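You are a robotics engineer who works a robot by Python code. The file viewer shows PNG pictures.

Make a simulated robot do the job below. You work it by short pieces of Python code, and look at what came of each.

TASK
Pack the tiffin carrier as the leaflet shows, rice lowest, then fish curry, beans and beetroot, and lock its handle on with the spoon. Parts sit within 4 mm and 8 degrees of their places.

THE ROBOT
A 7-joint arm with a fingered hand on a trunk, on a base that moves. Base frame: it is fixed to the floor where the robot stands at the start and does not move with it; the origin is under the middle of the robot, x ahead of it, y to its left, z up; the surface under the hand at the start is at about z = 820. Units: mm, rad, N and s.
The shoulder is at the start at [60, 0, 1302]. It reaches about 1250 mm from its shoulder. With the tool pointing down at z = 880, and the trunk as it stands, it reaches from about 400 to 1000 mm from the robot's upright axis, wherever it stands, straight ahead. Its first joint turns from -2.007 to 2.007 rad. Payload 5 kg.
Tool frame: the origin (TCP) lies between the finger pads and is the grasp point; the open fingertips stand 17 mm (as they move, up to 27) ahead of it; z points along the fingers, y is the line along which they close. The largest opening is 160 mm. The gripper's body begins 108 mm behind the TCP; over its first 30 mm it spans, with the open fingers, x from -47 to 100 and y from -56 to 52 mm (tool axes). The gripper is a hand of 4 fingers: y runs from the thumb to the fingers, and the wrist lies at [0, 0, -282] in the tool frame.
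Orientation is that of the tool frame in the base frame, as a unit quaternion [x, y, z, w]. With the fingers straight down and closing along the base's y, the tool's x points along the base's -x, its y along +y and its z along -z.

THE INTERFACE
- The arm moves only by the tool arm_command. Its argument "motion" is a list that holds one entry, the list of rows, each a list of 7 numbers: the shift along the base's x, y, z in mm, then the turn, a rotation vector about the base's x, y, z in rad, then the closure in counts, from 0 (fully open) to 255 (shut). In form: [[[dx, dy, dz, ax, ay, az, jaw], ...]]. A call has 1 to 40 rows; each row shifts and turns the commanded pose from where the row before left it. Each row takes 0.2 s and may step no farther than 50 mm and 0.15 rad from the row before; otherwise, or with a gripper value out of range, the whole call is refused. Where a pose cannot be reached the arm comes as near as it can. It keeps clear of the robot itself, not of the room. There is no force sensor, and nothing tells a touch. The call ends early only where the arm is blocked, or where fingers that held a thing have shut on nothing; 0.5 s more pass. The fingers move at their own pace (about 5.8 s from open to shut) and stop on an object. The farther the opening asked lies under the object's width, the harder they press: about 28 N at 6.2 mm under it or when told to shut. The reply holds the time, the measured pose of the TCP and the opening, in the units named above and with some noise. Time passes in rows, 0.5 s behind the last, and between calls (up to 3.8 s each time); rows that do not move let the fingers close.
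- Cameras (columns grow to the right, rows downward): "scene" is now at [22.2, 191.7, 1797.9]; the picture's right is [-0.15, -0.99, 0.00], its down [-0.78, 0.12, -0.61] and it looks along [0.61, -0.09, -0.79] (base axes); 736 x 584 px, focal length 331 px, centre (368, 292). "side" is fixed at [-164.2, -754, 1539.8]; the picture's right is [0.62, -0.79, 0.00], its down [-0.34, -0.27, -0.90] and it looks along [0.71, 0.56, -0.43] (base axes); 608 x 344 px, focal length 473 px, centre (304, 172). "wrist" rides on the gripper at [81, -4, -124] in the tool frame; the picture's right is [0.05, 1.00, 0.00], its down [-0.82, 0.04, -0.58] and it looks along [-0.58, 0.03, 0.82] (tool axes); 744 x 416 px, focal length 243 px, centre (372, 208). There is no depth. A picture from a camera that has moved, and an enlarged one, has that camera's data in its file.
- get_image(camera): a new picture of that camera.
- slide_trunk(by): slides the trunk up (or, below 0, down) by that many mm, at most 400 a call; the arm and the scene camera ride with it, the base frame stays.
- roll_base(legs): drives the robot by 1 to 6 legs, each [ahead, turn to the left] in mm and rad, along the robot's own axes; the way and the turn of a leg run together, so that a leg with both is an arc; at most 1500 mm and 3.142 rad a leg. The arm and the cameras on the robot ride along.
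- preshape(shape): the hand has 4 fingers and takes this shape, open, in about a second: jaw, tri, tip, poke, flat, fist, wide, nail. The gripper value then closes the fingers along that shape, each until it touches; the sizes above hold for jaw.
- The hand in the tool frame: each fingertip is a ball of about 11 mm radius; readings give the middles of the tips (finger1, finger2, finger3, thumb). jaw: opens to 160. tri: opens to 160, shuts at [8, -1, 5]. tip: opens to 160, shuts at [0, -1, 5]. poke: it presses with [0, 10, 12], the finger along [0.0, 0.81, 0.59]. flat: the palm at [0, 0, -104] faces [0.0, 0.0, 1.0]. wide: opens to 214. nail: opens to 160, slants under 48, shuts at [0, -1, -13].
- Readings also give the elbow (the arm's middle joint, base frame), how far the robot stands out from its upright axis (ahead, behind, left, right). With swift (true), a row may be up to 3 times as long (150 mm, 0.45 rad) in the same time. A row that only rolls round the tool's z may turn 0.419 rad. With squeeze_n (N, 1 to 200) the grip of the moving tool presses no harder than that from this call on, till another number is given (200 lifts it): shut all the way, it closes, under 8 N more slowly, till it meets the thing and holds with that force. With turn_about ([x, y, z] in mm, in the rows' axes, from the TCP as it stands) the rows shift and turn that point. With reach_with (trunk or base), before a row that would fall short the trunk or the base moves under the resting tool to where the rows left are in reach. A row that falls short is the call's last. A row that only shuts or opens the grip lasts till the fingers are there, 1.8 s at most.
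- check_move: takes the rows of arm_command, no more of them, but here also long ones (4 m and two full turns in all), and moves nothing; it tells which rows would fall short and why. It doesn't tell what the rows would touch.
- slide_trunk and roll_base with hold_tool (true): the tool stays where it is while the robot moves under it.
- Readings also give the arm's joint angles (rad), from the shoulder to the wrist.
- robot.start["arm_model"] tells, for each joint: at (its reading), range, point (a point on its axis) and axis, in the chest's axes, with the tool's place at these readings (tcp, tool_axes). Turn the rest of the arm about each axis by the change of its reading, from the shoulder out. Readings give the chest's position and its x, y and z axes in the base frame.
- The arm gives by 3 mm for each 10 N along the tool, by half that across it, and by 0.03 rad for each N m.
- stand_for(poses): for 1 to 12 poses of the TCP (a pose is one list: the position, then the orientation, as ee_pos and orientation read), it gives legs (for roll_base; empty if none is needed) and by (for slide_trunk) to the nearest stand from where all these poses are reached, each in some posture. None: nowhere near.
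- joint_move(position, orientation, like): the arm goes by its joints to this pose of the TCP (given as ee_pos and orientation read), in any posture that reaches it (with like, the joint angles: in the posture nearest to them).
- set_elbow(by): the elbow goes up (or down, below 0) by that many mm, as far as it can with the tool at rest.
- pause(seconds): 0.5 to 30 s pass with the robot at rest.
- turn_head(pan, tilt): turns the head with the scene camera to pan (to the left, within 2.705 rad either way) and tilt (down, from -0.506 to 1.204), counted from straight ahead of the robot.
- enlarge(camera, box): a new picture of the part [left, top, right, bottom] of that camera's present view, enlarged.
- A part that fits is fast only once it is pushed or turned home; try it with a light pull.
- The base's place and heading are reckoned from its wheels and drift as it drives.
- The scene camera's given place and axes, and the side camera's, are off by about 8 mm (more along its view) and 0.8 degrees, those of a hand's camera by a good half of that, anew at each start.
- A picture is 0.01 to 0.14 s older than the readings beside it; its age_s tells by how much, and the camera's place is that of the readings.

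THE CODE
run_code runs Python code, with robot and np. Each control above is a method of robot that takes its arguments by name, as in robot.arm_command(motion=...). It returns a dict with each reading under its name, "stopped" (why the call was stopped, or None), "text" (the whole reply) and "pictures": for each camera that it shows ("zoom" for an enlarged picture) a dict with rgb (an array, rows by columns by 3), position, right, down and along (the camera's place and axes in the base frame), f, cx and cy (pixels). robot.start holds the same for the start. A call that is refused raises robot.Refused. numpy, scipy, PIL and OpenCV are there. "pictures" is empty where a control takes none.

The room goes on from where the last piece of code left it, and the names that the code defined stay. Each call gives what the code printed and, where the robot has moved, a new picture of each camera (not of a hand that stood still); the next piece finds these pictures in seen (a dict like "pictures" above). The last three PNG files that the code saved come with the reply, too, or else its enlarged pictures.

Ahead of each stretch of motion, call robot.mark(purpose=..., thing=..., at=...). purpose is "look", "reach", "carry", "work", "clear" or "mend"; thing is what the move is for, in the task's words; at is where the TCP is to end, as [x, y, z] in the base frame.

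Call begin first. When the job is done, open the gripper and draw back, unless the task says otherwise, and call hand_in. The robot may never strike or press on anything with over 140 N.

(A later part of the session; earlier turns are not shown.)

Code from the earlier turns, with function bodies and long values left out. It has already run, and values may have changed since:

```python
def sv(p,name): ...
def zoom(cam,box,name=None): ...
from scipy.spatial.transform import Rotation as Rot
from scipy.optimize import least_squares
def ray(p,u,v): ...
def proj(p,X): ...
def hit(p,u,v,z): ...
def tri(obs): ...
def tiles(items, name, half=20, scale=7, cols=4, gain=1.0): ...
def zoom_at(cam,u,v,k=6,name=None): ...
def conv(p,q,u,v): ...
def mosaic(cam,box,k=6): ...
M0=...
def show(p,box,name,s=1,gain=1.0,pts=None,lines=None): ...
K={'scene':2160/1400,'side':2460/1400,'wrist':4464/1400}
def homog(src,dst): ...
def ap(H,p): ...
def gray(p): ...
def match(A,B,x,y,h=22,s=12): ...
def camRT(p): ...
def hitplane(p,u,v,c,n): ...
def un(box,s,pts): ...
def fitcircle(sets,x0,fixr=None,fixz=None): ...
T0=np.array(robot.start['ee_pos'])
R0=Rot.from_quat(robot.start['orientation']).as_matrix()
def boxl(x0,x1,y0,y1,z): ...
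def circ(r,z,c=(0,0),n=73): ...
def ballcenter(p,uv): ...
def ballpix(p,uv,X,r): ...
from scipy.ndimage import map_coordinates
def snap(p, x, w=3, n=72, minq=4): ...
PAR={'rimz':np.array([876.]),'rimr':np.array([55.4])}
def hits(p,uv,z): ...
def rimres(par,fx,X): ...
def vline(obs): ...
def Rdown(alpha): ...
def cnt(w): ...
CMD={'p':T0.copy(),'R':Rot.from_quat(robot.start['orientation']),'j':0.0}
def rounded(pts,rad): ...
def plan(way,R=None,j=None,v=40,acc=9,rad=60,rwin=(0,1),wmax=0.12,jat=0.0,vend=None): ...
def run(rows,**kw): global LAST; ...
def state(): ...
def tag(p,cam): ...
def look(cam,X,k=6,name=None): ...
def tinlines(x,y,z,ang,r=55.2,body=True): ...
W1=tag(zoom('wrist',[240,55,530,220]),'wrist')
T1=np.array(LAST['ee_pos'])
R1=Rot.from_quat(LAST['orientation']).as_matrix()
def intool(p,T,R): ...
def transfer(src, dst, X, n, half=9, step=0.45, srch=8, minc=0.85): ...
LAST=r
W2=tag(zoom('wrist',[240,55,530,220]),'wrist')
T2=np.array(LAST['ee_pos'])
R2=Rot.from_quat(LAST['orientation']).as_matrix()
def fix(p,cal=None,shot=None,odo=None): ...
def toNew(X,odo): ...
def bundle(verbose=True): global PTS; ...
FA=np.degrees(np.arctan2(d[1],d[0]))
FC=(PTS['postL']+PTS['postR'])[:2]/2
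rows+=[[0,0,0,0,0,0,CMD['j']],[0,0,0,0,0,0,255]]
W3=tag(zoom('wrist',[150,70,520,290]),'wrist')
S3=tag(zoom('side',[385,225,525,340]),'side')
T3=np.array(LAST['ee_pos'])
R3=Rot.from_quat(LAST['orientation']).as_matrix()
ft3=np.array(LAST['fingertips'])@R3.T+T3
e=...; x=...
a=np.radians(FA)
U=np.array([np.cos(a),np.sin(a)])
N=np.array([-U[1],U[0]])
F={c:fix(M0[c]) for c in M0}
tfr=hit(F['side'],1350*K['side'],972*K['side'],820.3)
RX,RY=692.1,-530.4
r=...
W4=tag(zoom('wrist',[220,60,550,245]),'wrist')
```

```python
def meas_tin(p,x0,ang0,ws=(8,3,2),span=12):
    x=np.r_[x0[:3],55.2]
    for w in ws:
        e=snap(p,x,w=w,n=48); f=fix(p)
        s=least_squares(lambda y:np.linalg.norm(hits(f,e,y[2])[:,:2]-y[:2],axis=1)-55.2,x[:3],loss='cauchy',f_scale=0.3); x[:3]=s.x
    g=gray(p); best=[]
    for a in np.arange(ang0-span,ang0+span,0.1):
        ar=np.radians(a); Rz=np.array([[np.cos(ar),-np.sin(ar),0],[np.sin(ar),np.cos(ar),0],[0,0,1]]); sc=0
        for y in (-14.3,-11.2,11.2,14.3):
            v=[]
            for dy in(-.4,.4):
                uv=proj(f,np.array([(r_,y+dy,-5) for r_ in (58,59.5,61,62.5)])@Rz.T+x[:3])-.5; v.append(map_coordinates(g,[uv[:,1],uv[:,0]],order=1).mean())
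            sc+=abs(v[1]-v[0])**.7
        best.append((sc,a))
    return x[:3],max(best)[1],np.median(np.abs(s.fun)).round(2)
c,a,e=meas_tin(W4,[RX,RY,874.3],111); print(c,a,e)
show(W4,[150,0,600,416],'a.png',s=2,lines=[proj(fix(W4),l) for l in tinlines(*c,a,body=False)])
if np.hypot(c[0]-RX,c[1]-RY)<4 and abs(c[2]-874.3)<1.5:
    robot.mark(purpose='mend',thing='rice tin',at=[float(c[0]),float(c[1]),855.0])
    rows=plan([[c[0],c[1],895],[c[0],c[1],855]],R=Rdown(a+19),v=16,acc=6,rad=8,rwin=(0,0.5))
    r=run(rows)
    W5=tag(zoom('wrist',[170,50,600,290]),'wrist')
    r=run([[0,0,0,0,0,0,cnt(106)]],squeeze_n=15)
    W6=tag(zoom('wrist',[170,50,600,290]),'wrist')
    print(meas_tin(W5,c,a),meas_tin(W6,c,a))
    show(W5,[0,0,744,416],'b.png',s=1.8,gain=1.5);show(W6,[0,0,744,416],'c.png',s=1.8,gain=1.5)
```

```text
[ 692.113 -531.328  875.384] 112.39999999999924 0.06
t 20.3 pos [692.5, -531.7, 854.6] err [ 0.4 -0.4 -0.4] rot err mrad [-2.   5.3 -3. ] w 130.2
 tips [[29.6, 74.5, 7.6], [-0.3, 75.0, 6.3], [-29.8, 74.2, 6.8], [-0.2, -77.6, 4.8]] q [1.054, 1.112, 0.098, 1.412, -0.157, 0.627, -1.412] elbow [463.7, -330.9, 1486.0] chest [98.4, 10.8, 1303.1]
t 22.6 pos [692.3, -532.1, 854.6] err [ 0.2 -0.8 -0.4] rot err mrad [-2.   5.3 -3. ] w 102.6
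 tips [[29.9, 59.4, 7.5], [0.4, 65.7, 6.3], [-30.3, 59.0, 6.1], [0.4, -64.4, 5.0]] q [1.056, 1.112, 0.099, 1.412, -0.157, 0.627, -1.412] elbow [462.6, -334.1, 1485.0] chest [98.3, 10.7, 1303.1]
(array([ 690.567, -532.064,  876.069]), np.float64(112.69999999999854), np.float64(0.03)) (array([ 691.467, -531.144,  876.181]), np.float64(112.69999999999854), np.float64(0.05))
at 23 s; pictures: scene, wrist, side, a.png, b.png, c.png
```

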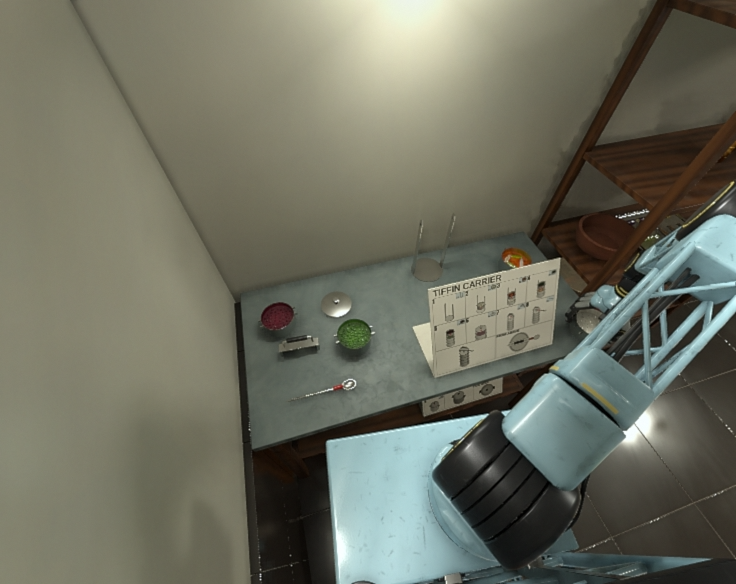

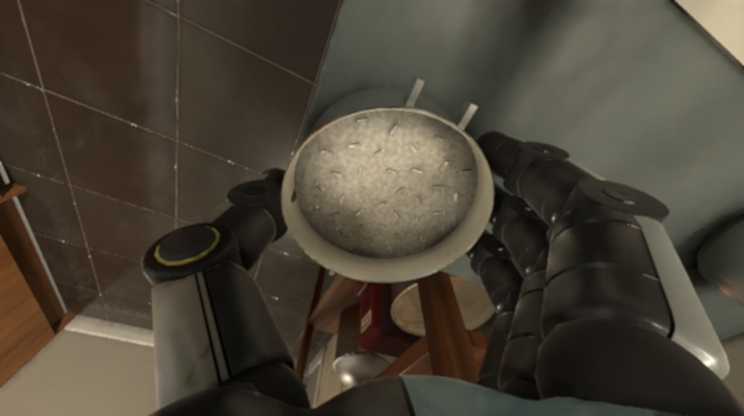

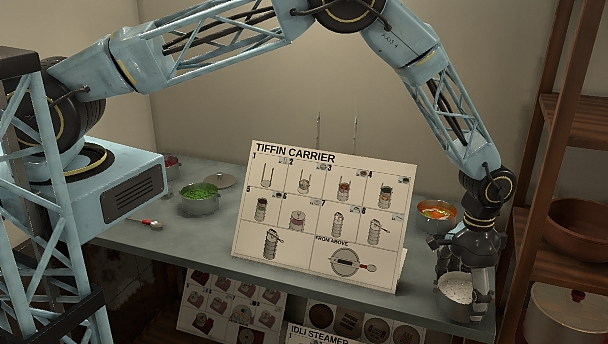

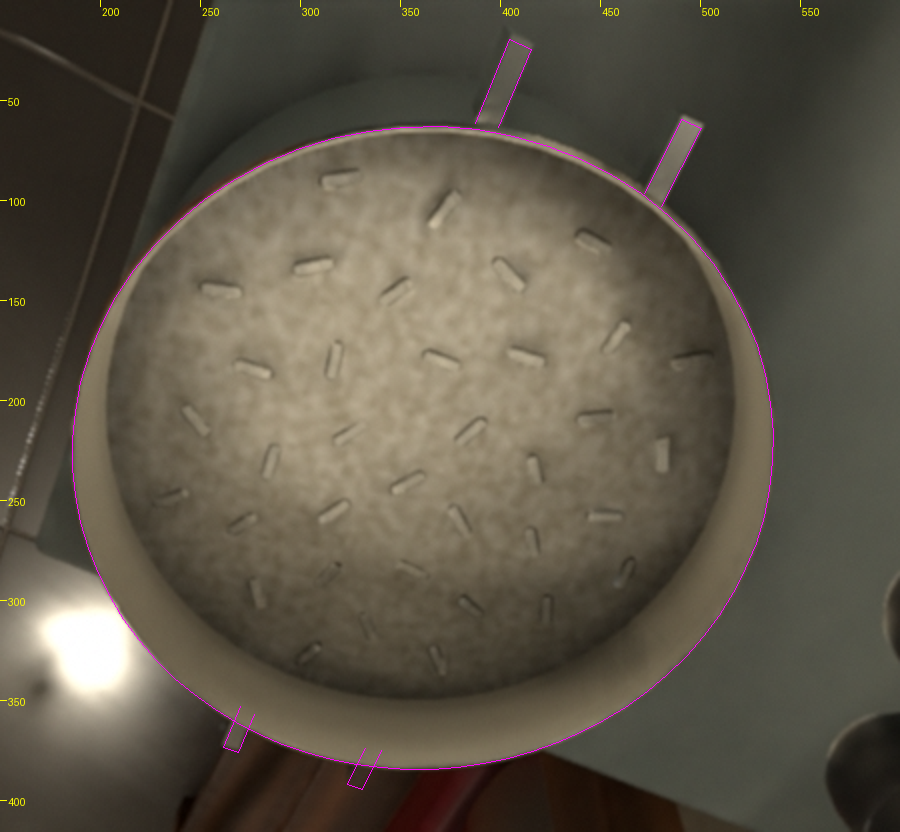

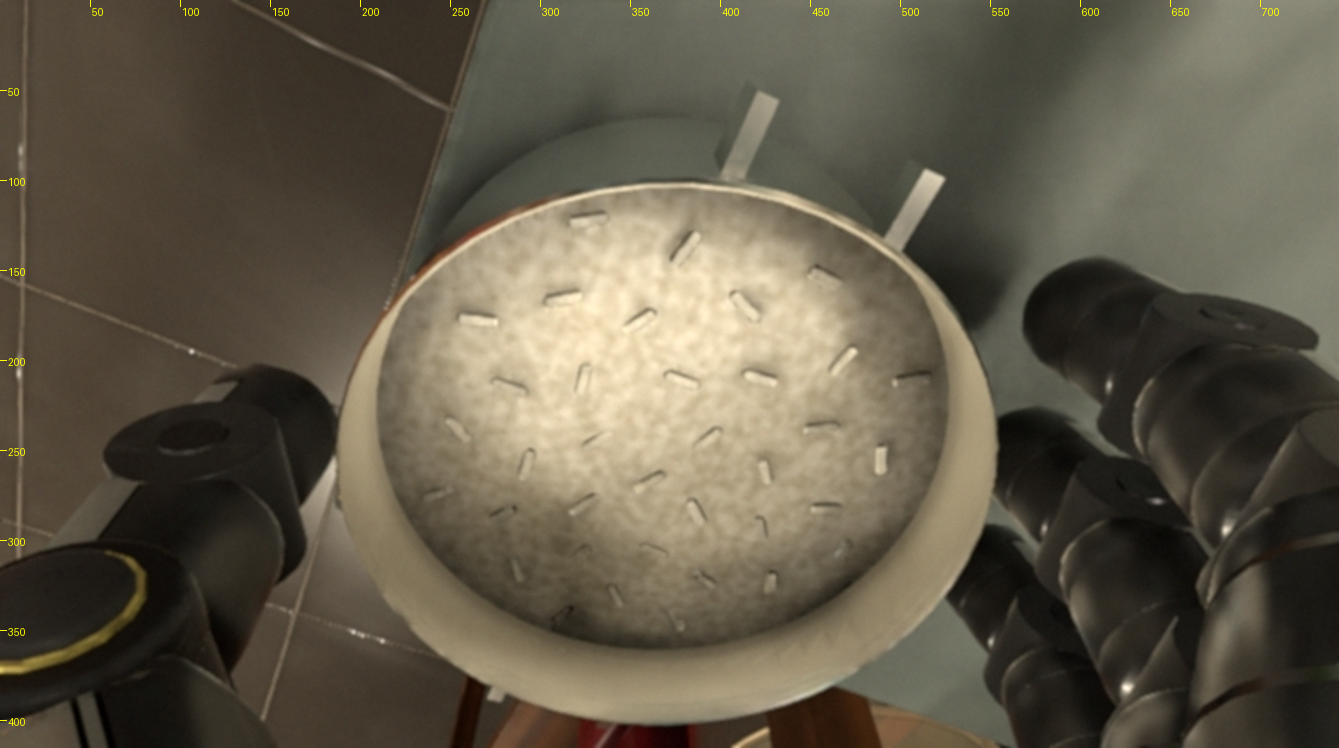

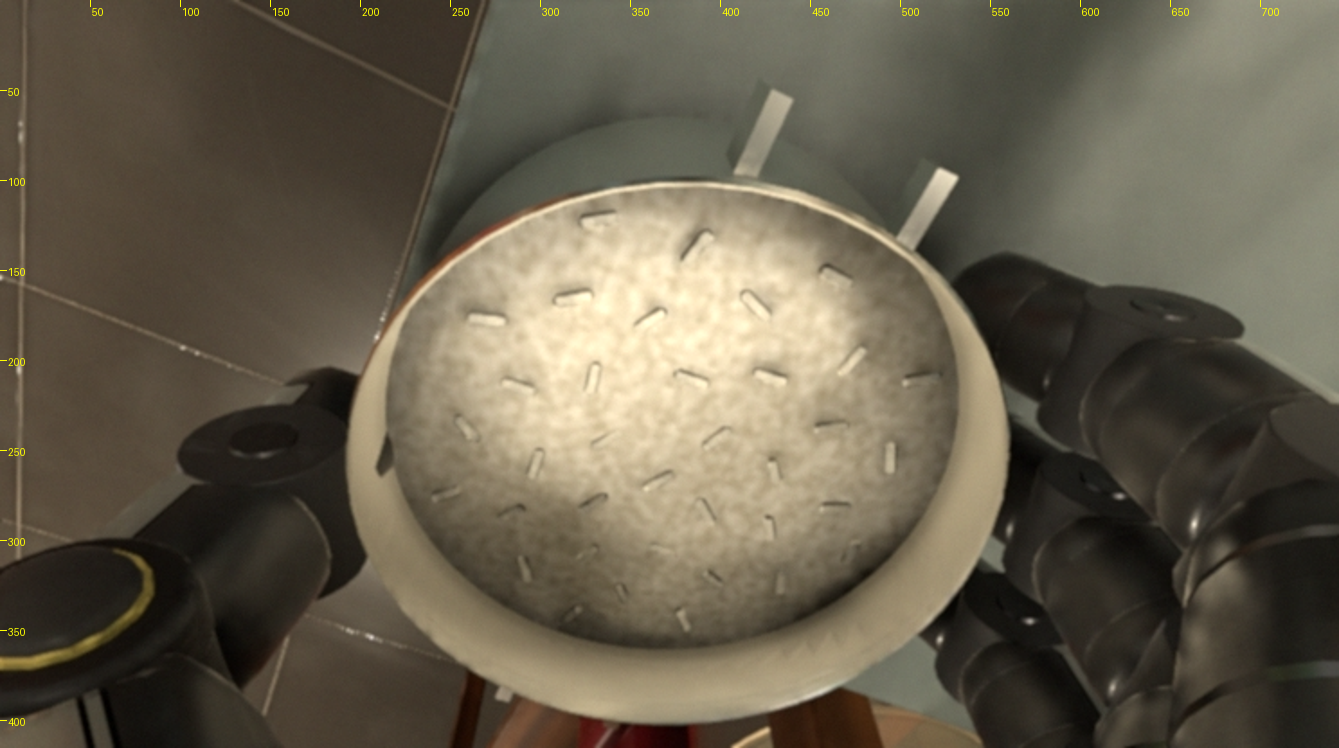

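```python
def plan(way,R=None,j=None,v=40,acc=9,rad=60,rwin=(0,1),wmax=0.12,jat=0.0,vend=None,yaw=None,sm=0.6):
    path=rounded([CMD['p']]+list(way),rad); s=np.r_[0,np.cumsum(np.linalg.norm(np.diff(path,axis=0),axis=1))]; L=s[-1]
    R=CMD['R'] if R is None else R; j=CMD['j'] if j is None else j
    yaw=0 if yaw is None else np.radians(yaw)
    rv=(Rot.from_rotvec([0,0,-yaw])*R*CMD['R'].inv()).as_rotvec()
    for n in range(1,400):
        i=np.arange(n); prof=np.minimum(np.minimum((i+.7)*acc,(n-i-.3)*(vend or acc)),v)
        if prof.sum()<L: continue
        u=np.r_[0,np.cumsum(prof)]/prof.sum()
        tt=np.arange(n+1.); t0,t1=np.interp(rwin,u,tt)
        w=np.clip((tt-t0)/(t1-t0),0,1); w=(1-sm)*w+sm*w*w*(3-2*w)
        Rs=[Rot.from_rotvec([0,0,yaw*a])*Rot.from_rotvec(rv*a) for a in w]
        dr=[(Rs[i+1]*Rs[i].inv()).as_rotvec() for i in range(n)]
        if np.diff(w).max()*abs(yaw)<1 and np.linalg.norm(dr,axis=1).max()<=wmax: break
    Pp=np.stack([np.interp(u*L,s,path[:,k]) for k in range(3)],1)
    return [[*map(float,Pp[i+1]-Pp[i]),*map(float,dr[i]),float(j if u[i+1]>=jat else CMD['j'])] for i in range(n)]
def alpha(R=None):
    x=(CMD['R'] if R is None else R).as_matrix()[:,0]; return np.degrees(np.arctan2(x[1],x[0]))
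def pose(): return np.array(LAST['ee_pos']),Rot.from_quat(LAST['orientation']).as_matrix()
def trace(rows):
    p=CMD['p'].copy();R=CMD['R']
    for q in rows:
        p=p+q[:3];R=Rot.from_rotvec(q[3:6])*R; print('N %.0f U %.0f z %.0f a %.0f j %d'%(p[:2]@N,p[:2]@U,p[2],alpha(R),q[6]),end=' | ')
    print()
def inhand(th=19,dz=21.5):
    T,R=pose(); p=tag(zoom('wrist',[170,50,600,290]),'wrist'); al=alpha(Rot.from_matrix(R))
    c,a,e=meas_tin(p,T+[0,0,dz],al-th); print('tin in tool',R.T@(c-T),'theta',round(al-a,1),'fit',e); return p,c,a,R.T@(c-T)
_,_,_,h0=inhand()
robot.mark(purpose='carry',thing='rice tin',at=[float(FC[0]),float(FC[1]),858.0])
p=CMD['p']; run(plan([[p[0],p[1],885]],v=12,acc=5))
W7,c,a,h1=inhand()
tgt=FA+19
rows=plan([[p[0],p[1],1155],[FC[0],FC[1],1150],[FC[0],FC[1],1131]],R=Rdown(tgt),yaw=tgt-alpha(),v=40,acc=6,rad=[60,60],rwin=(0.02,0.97),wmax=0.145,sm=0.3)
trace(rows); ck=robot.check_move(motion=[rows])['text']; print(ck)
if np.linalg.norm(h1-h0)<2 and 'every row' in ck:
    run(rows); W8,c,a,h2=inhand()
```

```text
tin in tool [  1.315  -0.121 -21.581] theta 18.5 fit 0.08
t 24.1 pos [691.8, -530.7, 885.6] err [-0.3  0.6  0.6] rot err mrad [-2.   5.3 -3. ] w 104.5
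 tips [[30.6, 61.2, 6.6], [0.4, 63.7, 5.3], [-30.1, 62.7, 6.3], [-0.1, -65.6, 4.0]] q [1.059, 1.063, 0.103, 1.433, -0.155, 0.653, -1.412] elbow [456.4, -323.5, 1508.0] chest [98.3, 10.8, 1303.1]
tin in tool [ -0.953   1.363 -21.459] theta 7.6 fit 0.1
N 491 U 721 z 889 a 131 j 86 | N 491 U 721 z 897 a 131 j 86 | N 491 U 721 z 911 a 128 j 86 | N 491 U 721 z 930 a 122 j 86 | N 491 U 721 z 954 a 116 j 86 | N 491 U 721 z 983 a 110 j 86 | N 491 U 721 z 1017 a 103 j 86 | N 491 U 721 z 1050 a 96 j 86 | N 491 U 721 z 1084 a 89 j 86 | N 493 U 719 z 1118 a 81 j 86 | N 506 U 706 z 1145 a 73 j 86 | N 529 U 683 z 1154 a 65 j 86 | N 552 U 659 z 1154 a 57 j 86 | N 576 U 634 z 1154 a 49 j 86 | N 600 U 610 z 1154 a 41 j 86 | N 624 U 586 z 1153 a 33 j 86 | N 647 U 562 z 1153 a 24 j 86 | N 671 U 537 z 1153 a 16 j 86 | N 695 U 513 z 1153 a 8 j 86 | N 718 U 489 z 1152 a 0 j 86 | N 742 U 465 z 1152 a -7 j 86 | N 766 U 441 z 1152 a -15 j 86 | N 790 U 416 z 1151 a -22 j 86 | N 813 U 392 z 1151 a -29 j 86 | N 837 U 368 z 1151 a -35 j 86 | N 857 U 347 z 1151 a -41 j 86 | N 874 U 330 z 1149 a -47 j 86 | N 887 U 317 z 1146 a -52 j 86 | N 896 U 308 z 1141 a -53 j 86 | N 899 U 304 z 1134 a -53 j 86 | N 900 U 304 z 1131 a -53 j 86 | 
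every row is in reach
fingertips at the last pose, as now bent (base frame): [[919.0, -68.0, 1124.0], [898.0, -46.0, 1125.0], [881.0, -21.0, 1125.0], [1002.0, 33.0, 1127.0]]
at 24 s; pictures: scene, wrist, side, 188_zoom.png, 190_zoom.png
```

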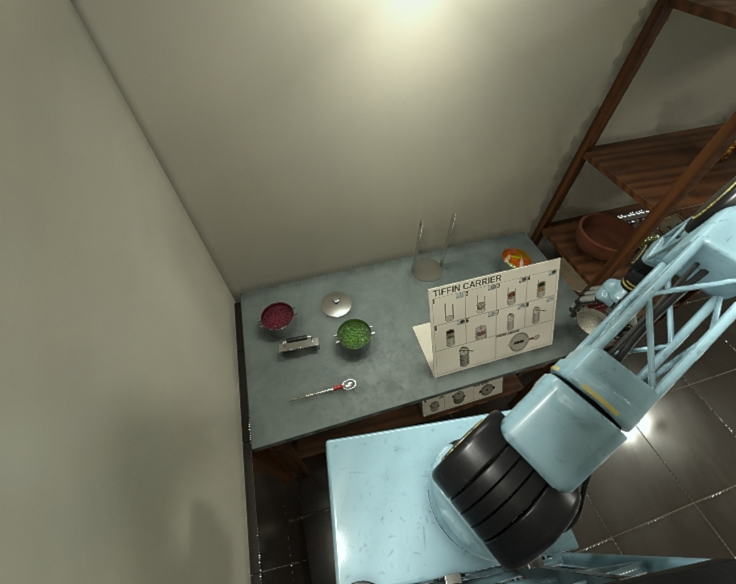

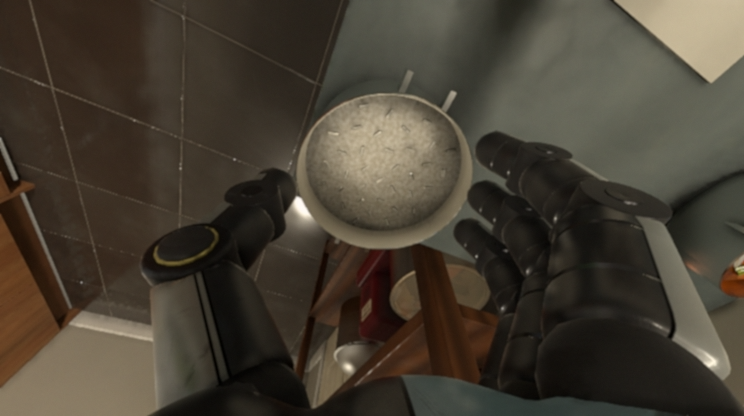

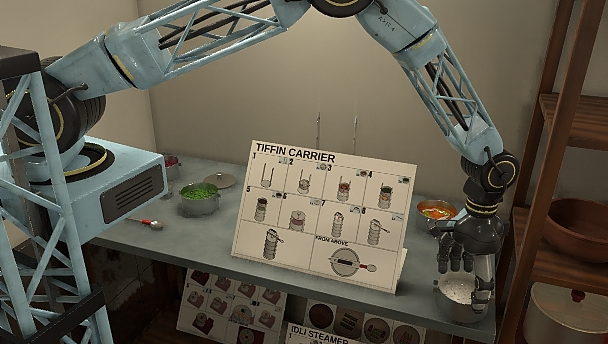

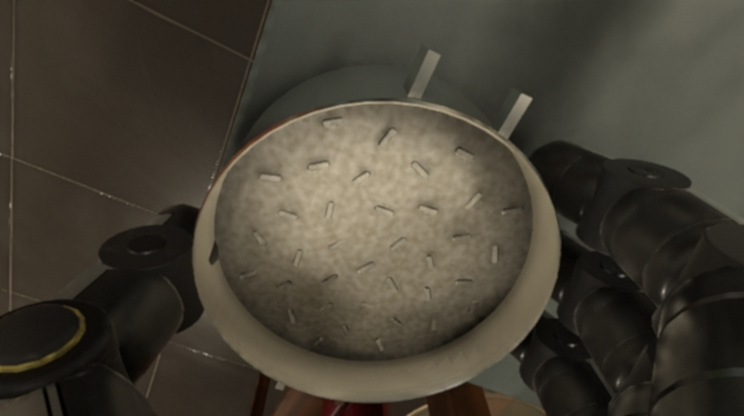

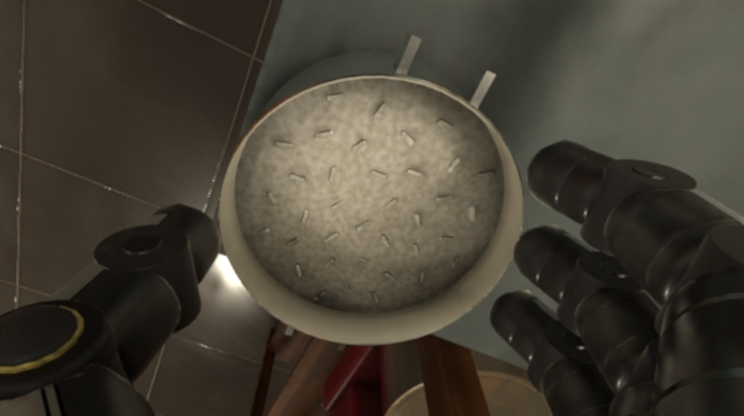

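```python
c,a,e=meas_tin(W7,[691.8,-531.2,875.5],112.5); print(c,a,e)
robot.mark(purpose='mend',thing='rice tin',at=[float(c[0]),float(c[1]),854.0])
run([[0,0,0,0,0,0,cnt(124)]]+plan([[c[0],c[1],854]],v=12,acc=5,j=cnt(124)))
r=run([[0,0,0,0,0,0,cnt(99)]],squeeze_n=16)
W6,c,a,h0=inhand()
```

```text
[ 692.353 -529.989  874.793] 112.49999999999932 0.09
t 26.4 pos [692.0, -530.6, 853.9] err [-0.4 -0.6 -0.1] rot err mrad [-2.   5.3 -3. ] w 123.4
 tips [[29.8, 72.0, 6.0], [-0.1, 72.7, 6.4], [-29.4, 71.9, 6.2], [0.0, -74.7, 3.6]] q [1.054, 1.112, 0.099, 1.414, -0.159, 0.625, -1.408] elbow [461.0, -330.9, 1484.6] chest [98.3, 10.8, 1303.1]
t 27.9 pos [691.7, -530.6, 853.6] err [-0.7 -0.6 -0.4] rot err mrad [-0. -0. -3.] w 97.6
 tips [[29.4, 56.1, 6.4], [-0.4, 63.4, 5.8], [-29.9, 54.8, 6.0], [-0.2, -65.1, 4.2]] q [1.056, 1.112, 0.101, 1.415, -0.157, 0.623, -1.41] elbow [465.2, -330.4, 1484.4] chest [98.3, 10.7, 1303.1]
tin in tool [ -0.748   1.374 -21.788] theta 18.7 fit 0.07
at 28 s; pictures: scene, wrist, side, 195_zoom.png
```

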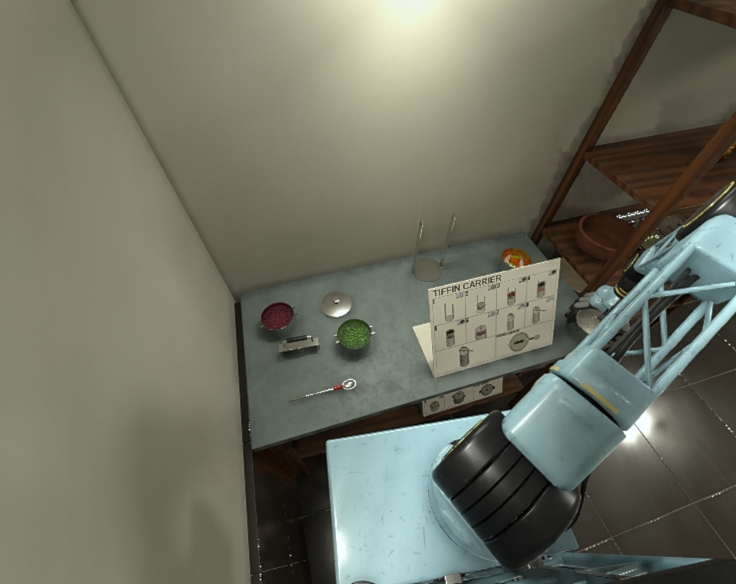

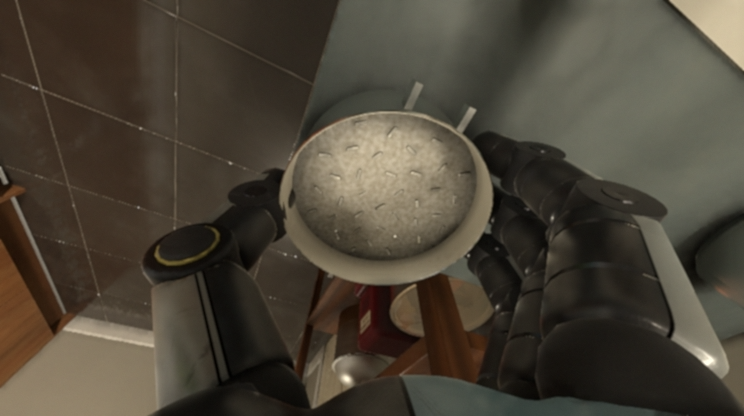

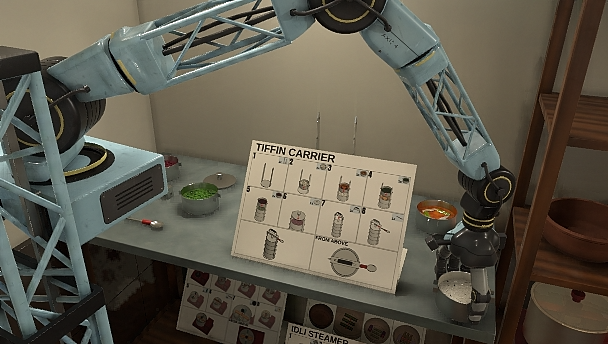

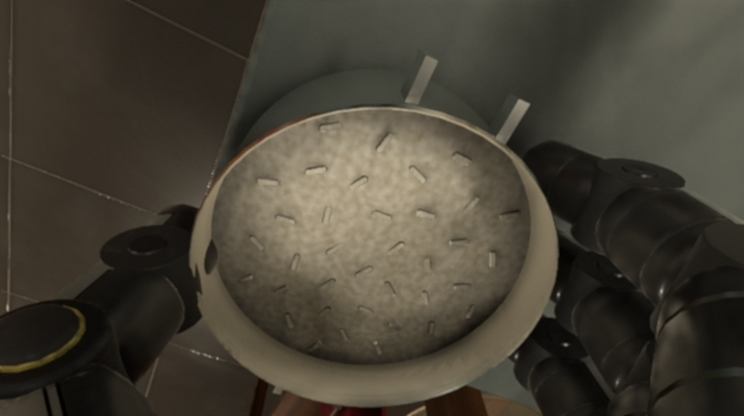

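```python
for p_,T_,R_ in [(M0['wrist'],T0,R0),(W1,T1,R1),(W2,T2,R2),(W3,T3,R3),(W6,*pose())]:
    q=intool(p_,T_,R_); print(q['position'],q['right'],q['along'])
WC=intool(M0['wrist'],T0,R0)
def wtool(p):
    q=dict(p); q.update({k_:WC[k_] for k_ in ['position','right','down','along']}); q['shot']='wrist999'; return q
def wflip(p):
    q=wtool(p)
    for k_ in ['position','right','down','along']: q[k_]=q[k_]*np.array([1,-1,-1])
    return q
def inhand(th=19,dz=21.5,p=None):
    p=tag(zoom('wrist',[170,50,600,290]),'wrist') if p is None else p
    c,a,e=meas_tin(wflip(p),[0,0,dz],-th,ws=(12,6,3,2)); c=c*[1,-1,-1]; print('tin in tool',c,'theta',round(-a,1),'fit',e); return p,c,-a
_,h0,th=inhand(p=W6)
robot.mark(purpose='carry',thing='rice tin',at=[float(FC[0]),float(FC[1]),857.5])
p=CMD['p']; run(plan([[p[0],p[1],864]],v=6,acc=3))
W7,h1,th=inhand()
S7=look('side',[RX,RY,850],k=4)
```

```text
[  80.846   -3.854 -123.147] [0.05  0.999 0.002] [-0.576  0.027  0.817]
[  82.523   -4.387 -122.766] [0.05  0.999 0.001] [-0.578  0.029  0.815]
[  81.555   -3.391 -124.049] [0.051 0.999 0.002] [-0.576  0.028  0.817]
[  82.003   -2.876 -123.014] [ 0.053  0.999 -0.002] [-0.576  0.033  0.817]
[  80.697   -3.481 -124.1  ] [0.052 0.999 0.   ] [-0.576  0.03   0.817]
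tin in tool [ -0.679   0.673 -20.851] theta 18.7 fit 0.07
t 29.1 pos [691.8, -529.8, 863.9] err [-0.6  0.2 -0.1] rot err mrad [-3.6  1.6 -1.2] w 98.2
 tips [[29.8, 57.0, 5.9], [0.0, 62.6, 6.2], [-30.7, 56.7, 5.7], [-0.2, -66.5, 4.6]] q [1.056, 1.096, 0.101, 1.422, -0.159, 0.632, -1.408] elbow [460.5, -327.7, 1490.0] chest [98.3, 10.7, 1303.1]
tin in tool [ -0.44   -0.536 -10.781] theta 19.5 fit 0.08
at 29 s; pictures: scene, wrist, side, 198_zoom.png, 200_zoom.png
```

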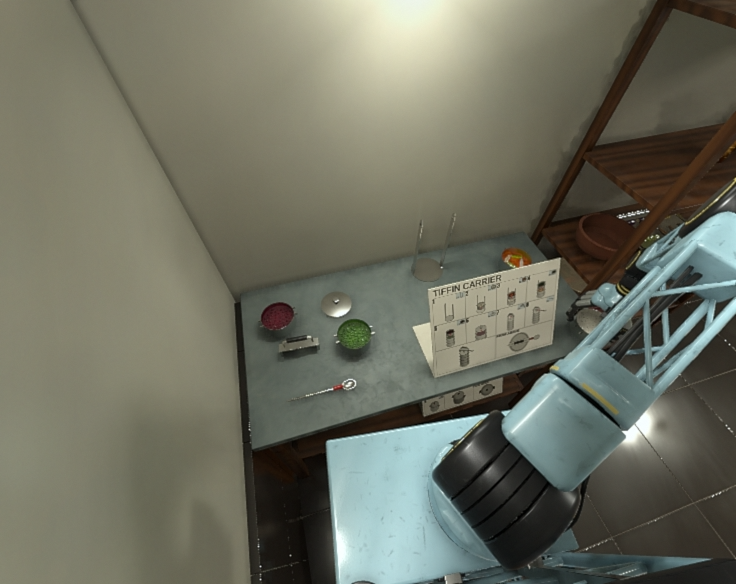

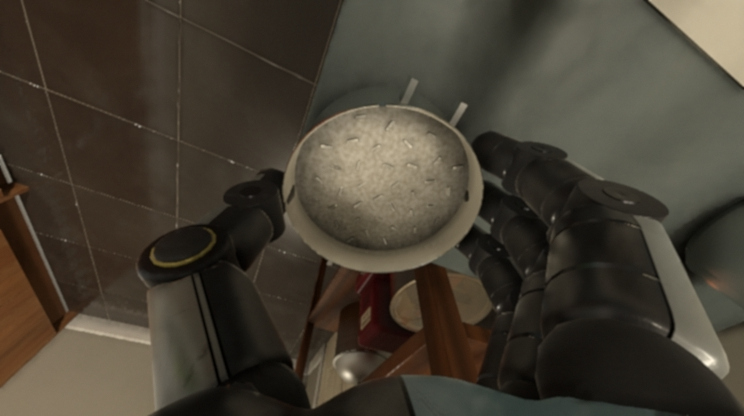

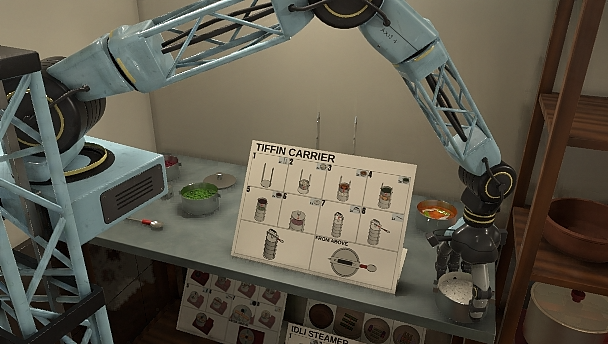

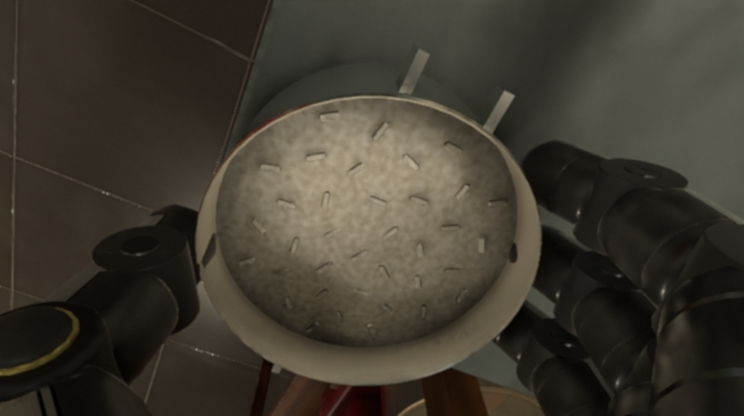

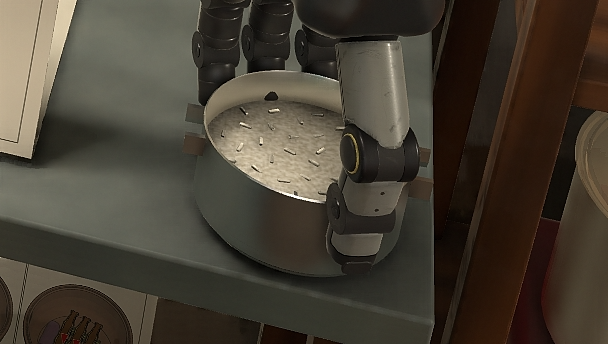

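```python
robot.mark(purpose='mend',thing='rice tin',at=[float(CMD['p'][0]),float(CMD['p'][1]),852.0])
p=CMD['p']; run(plan([[p[0],p[1],852]],v=6,acc=3)+[[0,0,0,0,0,0,CMD['j']],[0,0,0,0,0,0,cnt(90)]],squeeze_n=28)
W7,h1,th=inhand()
S7=look('side',[RX,RY,850],k=4)
```

```text
t 31.1 pos [692.0, -530.4, 853.9] err [-0.4 -0.4  1.9] rot err mrad [-0.8 -1.8 -3. ] w 94.9
 tips [[30.4, 54.8, 5.4], [0.0, 62.6, 6.2], [-30.2, 53.8, 5.3], [-0.1, -64.3, 4.2]] q [1.059, 1.114, 0.105, 1.414, -0.157, 0.623, -1.412] elbow [460.6, -331.5, 1484.9] chest [98.2, 10.8, 1303.1]
tin in tool [ -0.576   0.453 -21.14 ] theta 19.6 fit 0.07
at 31 s; pictures: scene, wrist, side, 203_zoom.png, 205_zoom.png
```

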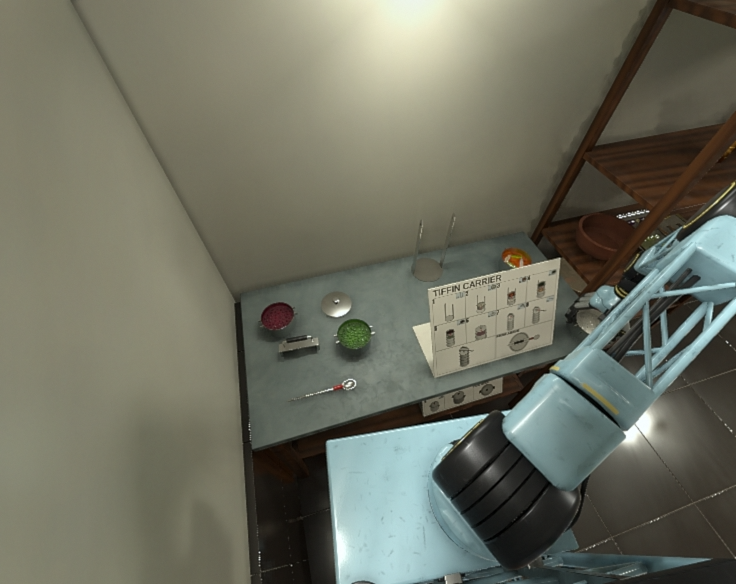

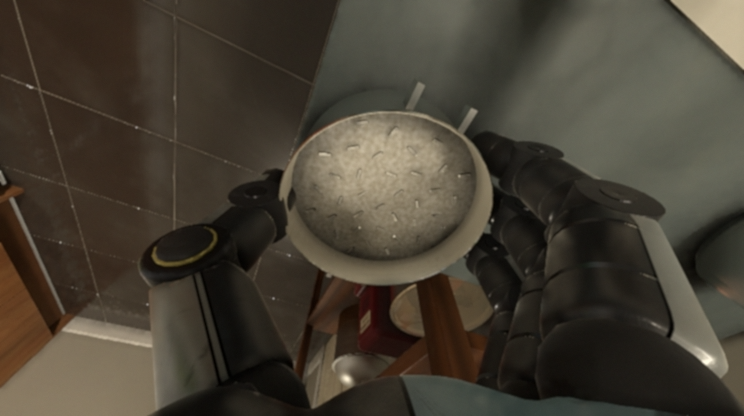

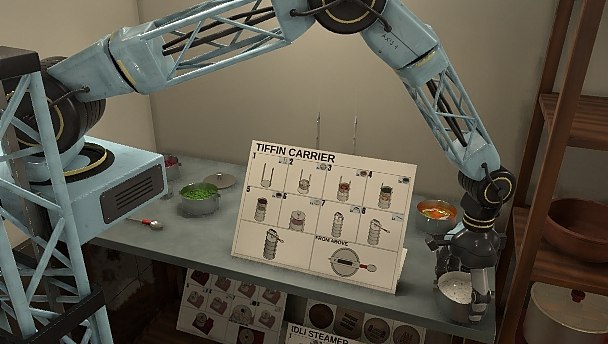

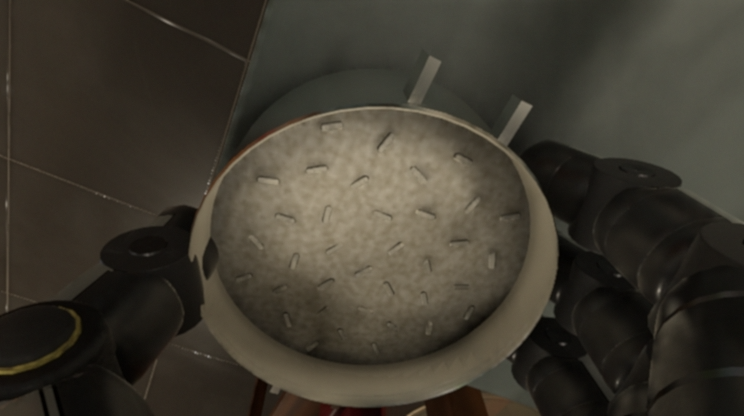

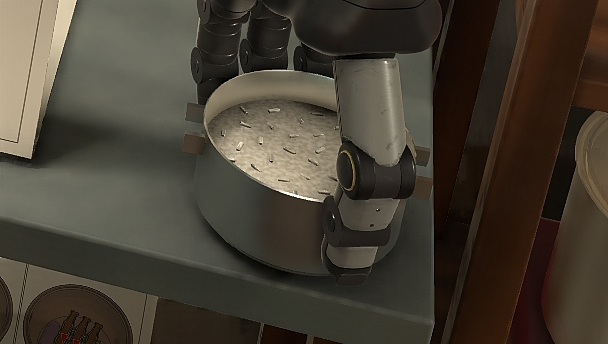

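```python
robot.mark(purpose='carry',thing='rice tin',at=[float(FC[0]),float(FC[1]),857.5])
p=CMD['p']; run(plan([[p[0],p[1],864]],v=5,acc=2.5))
W7,h1,th=inhand()
S7=look('side',[RX,RY,850],k=4)
```

```text
t 32.5 pos [693.0, -531.2, 864.1] err [ 0.6 -1.2  0.1] rot err mrad [-3.6  1.6 -3. ] w 94.9
 tips [[30.4, 54.8, 5.4], [0.0, 62.6, 6.2], [-30.2, 53.8, 5.3], [-0.1, -64.3, 4.2]] q [1.056, 1.096, 0.101, 1.421, -0.159, 0.634, -1.408] elbow [459.8, -326.4, 1494.4] chest [98.5, 10.6, 1303.1]
tin in tool [ -0.599   0.502 -20.928] theta 19.6 fit 0.12
at 33 s; pictures: scene, wrist, side, 208_zoom.png, 210_zoom.png
```

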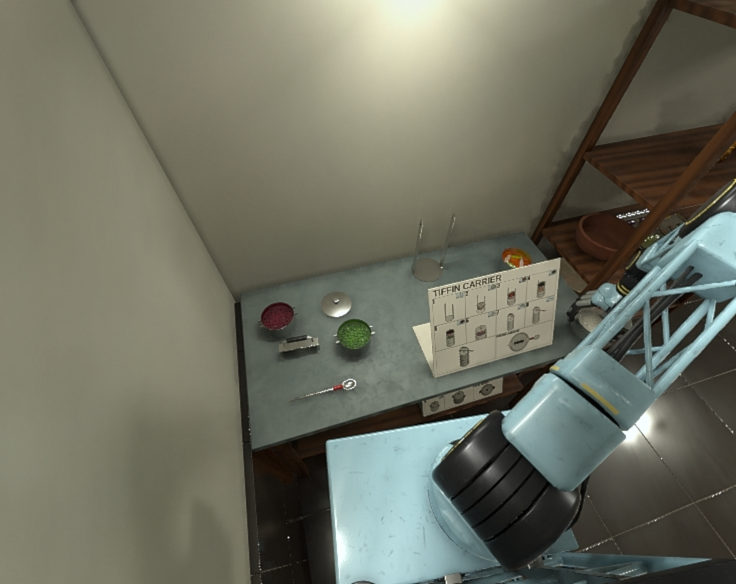

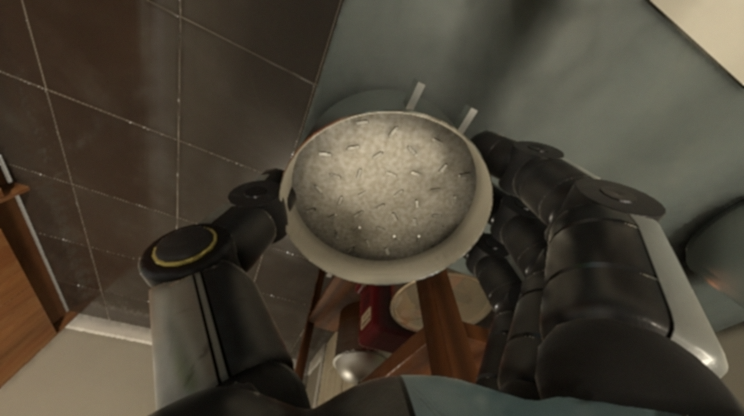

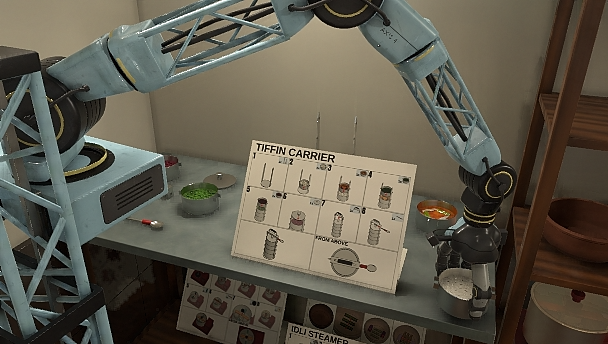

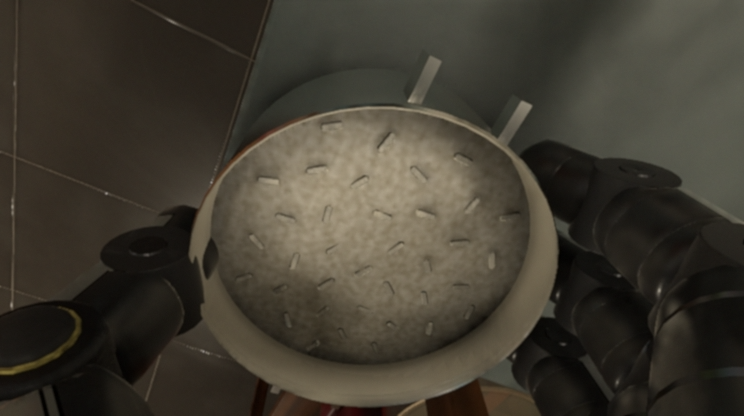

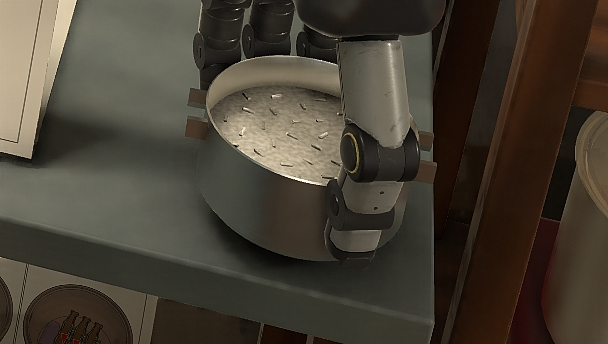

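```python
def NU(n,u,z): return np.r_[N*n+U*u,z]
p=CMD['p']; tgt=FA+19.6
robot.mark(purpose='carry',thing='rice tin',at=[float(FC[0]),float(FC[1]),857.0])
rows=plan([NU(530,712,1155),[FC[0],FC[1],1152],[FC[0],FC[1],1131]],R=Rdown(tgt),yaw=tgt-alpha(),v=40,acc=6,rad=[70,50],rwin=(0.01,0.97),wmax=0.145,sm=0.3)
ck=robot.check_move(motion=[rows])['text']; print(ck)
if 'every row' in ck:
    run(rows); W8,h2,th=inhand()
    S8=look('side',[*FC,1110]); C8=look('scene',[*FC,1110])
```

```text
every row is in reach
fingertips at the last pose, as now bent (base frame): [[925.0, -64.0, 1125.0], [901.0, -45.0, 1125.0], [889.0, -16.0, 1125.0], [1000.0, 33.0, 1127.0]]
t 38.9 pos [950.7, -6.5, 1131.4] err [1.  0.2 0.4] rot err mrad [1.8 3.6 6.3] w 94.9
 tips [[30.4, 54.8, 5.4], [0.0, 62.6, 6.2], [-30.2, 53.8, 5.3], [-0.1, -64.3, 4.2]] q [-0.131, 0.866, -0.611, 1.36, 0.518, 1.077, 2.107] elbow [548.8, 123.1, 1598.1] chest [98.6, 11.2, 1303.2]
tin in tool [ -0.598   0.574 -20.833] theta 19.6 fit 0.09
at 39 s; pictures: scene, wrist, side, 214_zoom.png, 216_zoom.png, 218_zoom.png
```

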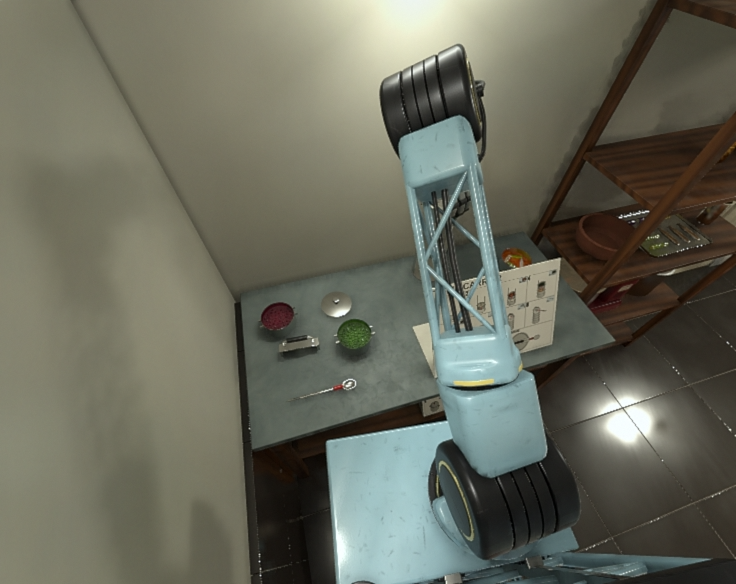

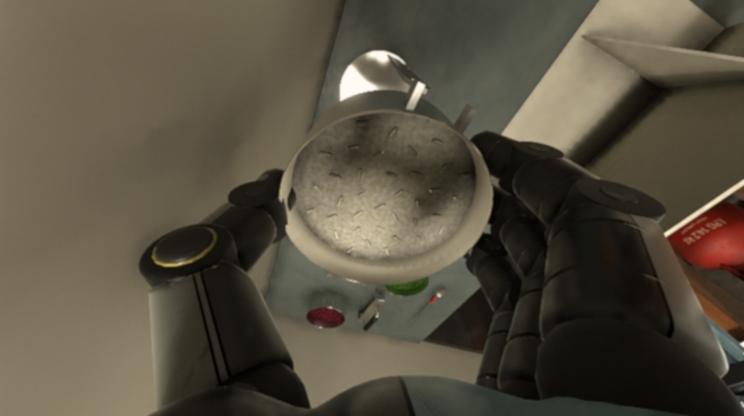

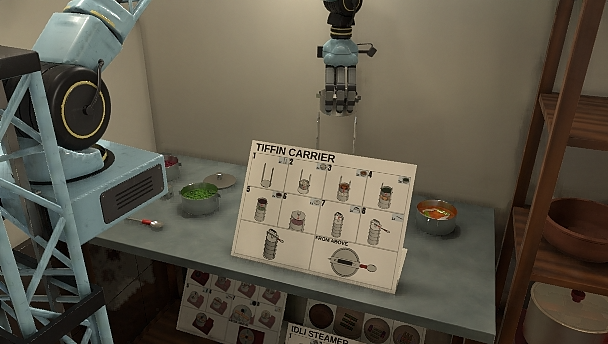

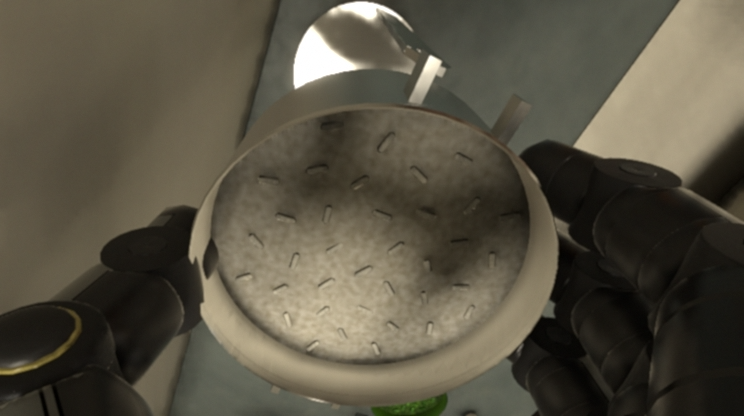

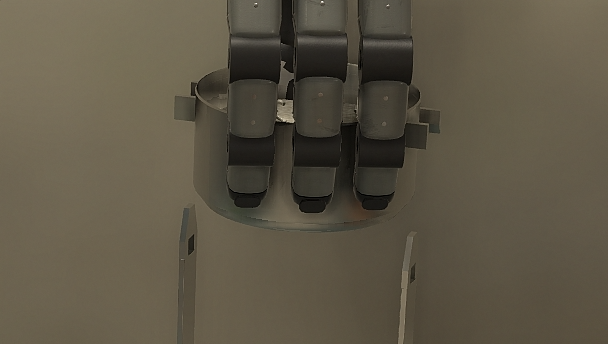

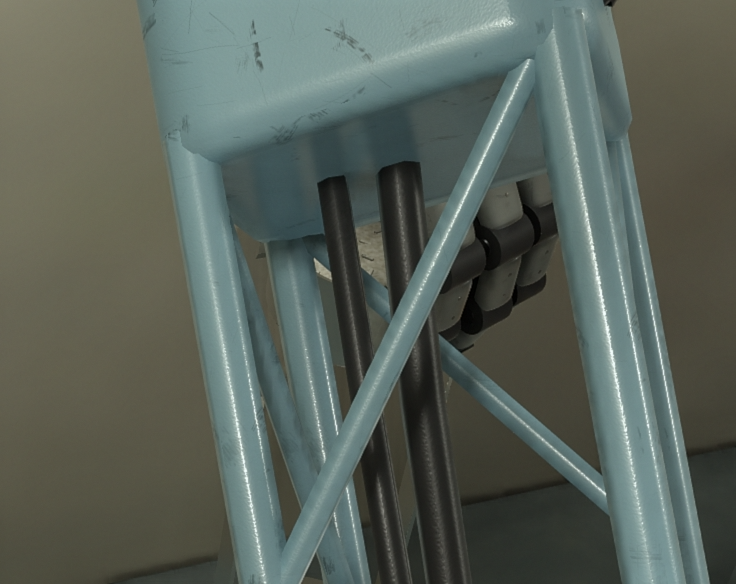

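```python
def FR(u,n,z,fc=None,fa=None):
    fc=FC if fc is None else fc; a=np.radians(FA if fa is None else fa)
    return np.array([fc[0]+u*np.cos(a)-n*np.sin(a),fc[1]+u*np.sin(a)+n*np.cos(a),z])
ZT=1086.4; ZB=823.5
def framelines(fc=None,fa=None):
    L=[circ(62,ZB,FC if fc is None else fc)]
    for s in(1,-1):
        L.append(np.array([FR(s*u,n,ZT,fc,fa) for u,n in[(56.5,-4),(59.5,-4),(59.5,4),(56.5,4),(56.5,-4)]]))
        L.append(np.array([FR(s*59.5,n,z,fc,fa) for n,z in[(-9.5,ZB),(-9.5,ZT-16),(-4,ZT),(4,ZT),(9.5,ZT-16),(9.5,ZB)]]))
    return L
def heldlines(h,th): return [l*[1,-1,-1] for l in tinlines(h[0],-h[1],-h[2],-th)]
def toolpose(p):
    A,t=camRT(p.get('raw',p)); A0_,t0=camRT(WC); R=A@A0_.T; return t-R@t0,R
W8z=tag(zoom('wrist',[320,40,500,140]),'wrist')
T,R=toolpose(W8z); print(T,pose()[0])
HL=[l@R.T+T for l in heldlines(h2,th)]
show(W8z,[50,0,744,416],'a.png',s=2.2,gain=1.3,lines=[proj(fix(W8z),l) for l in HL+framelines()])
show(W8z,[50,0,744,416],'b.png',s=2.2,gain=1.3)
show(S8,[150,50,470,300],'c.png',s=4.5,gain=2,lines=[proj(fix(S8),l) for l in HL+framelines()])
```

```text
[ 950.838   -8.217 1132.496] [ 950.7   -6.5 1131.4]
at 39 s; pictures: a.png, b.png, c.png
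```

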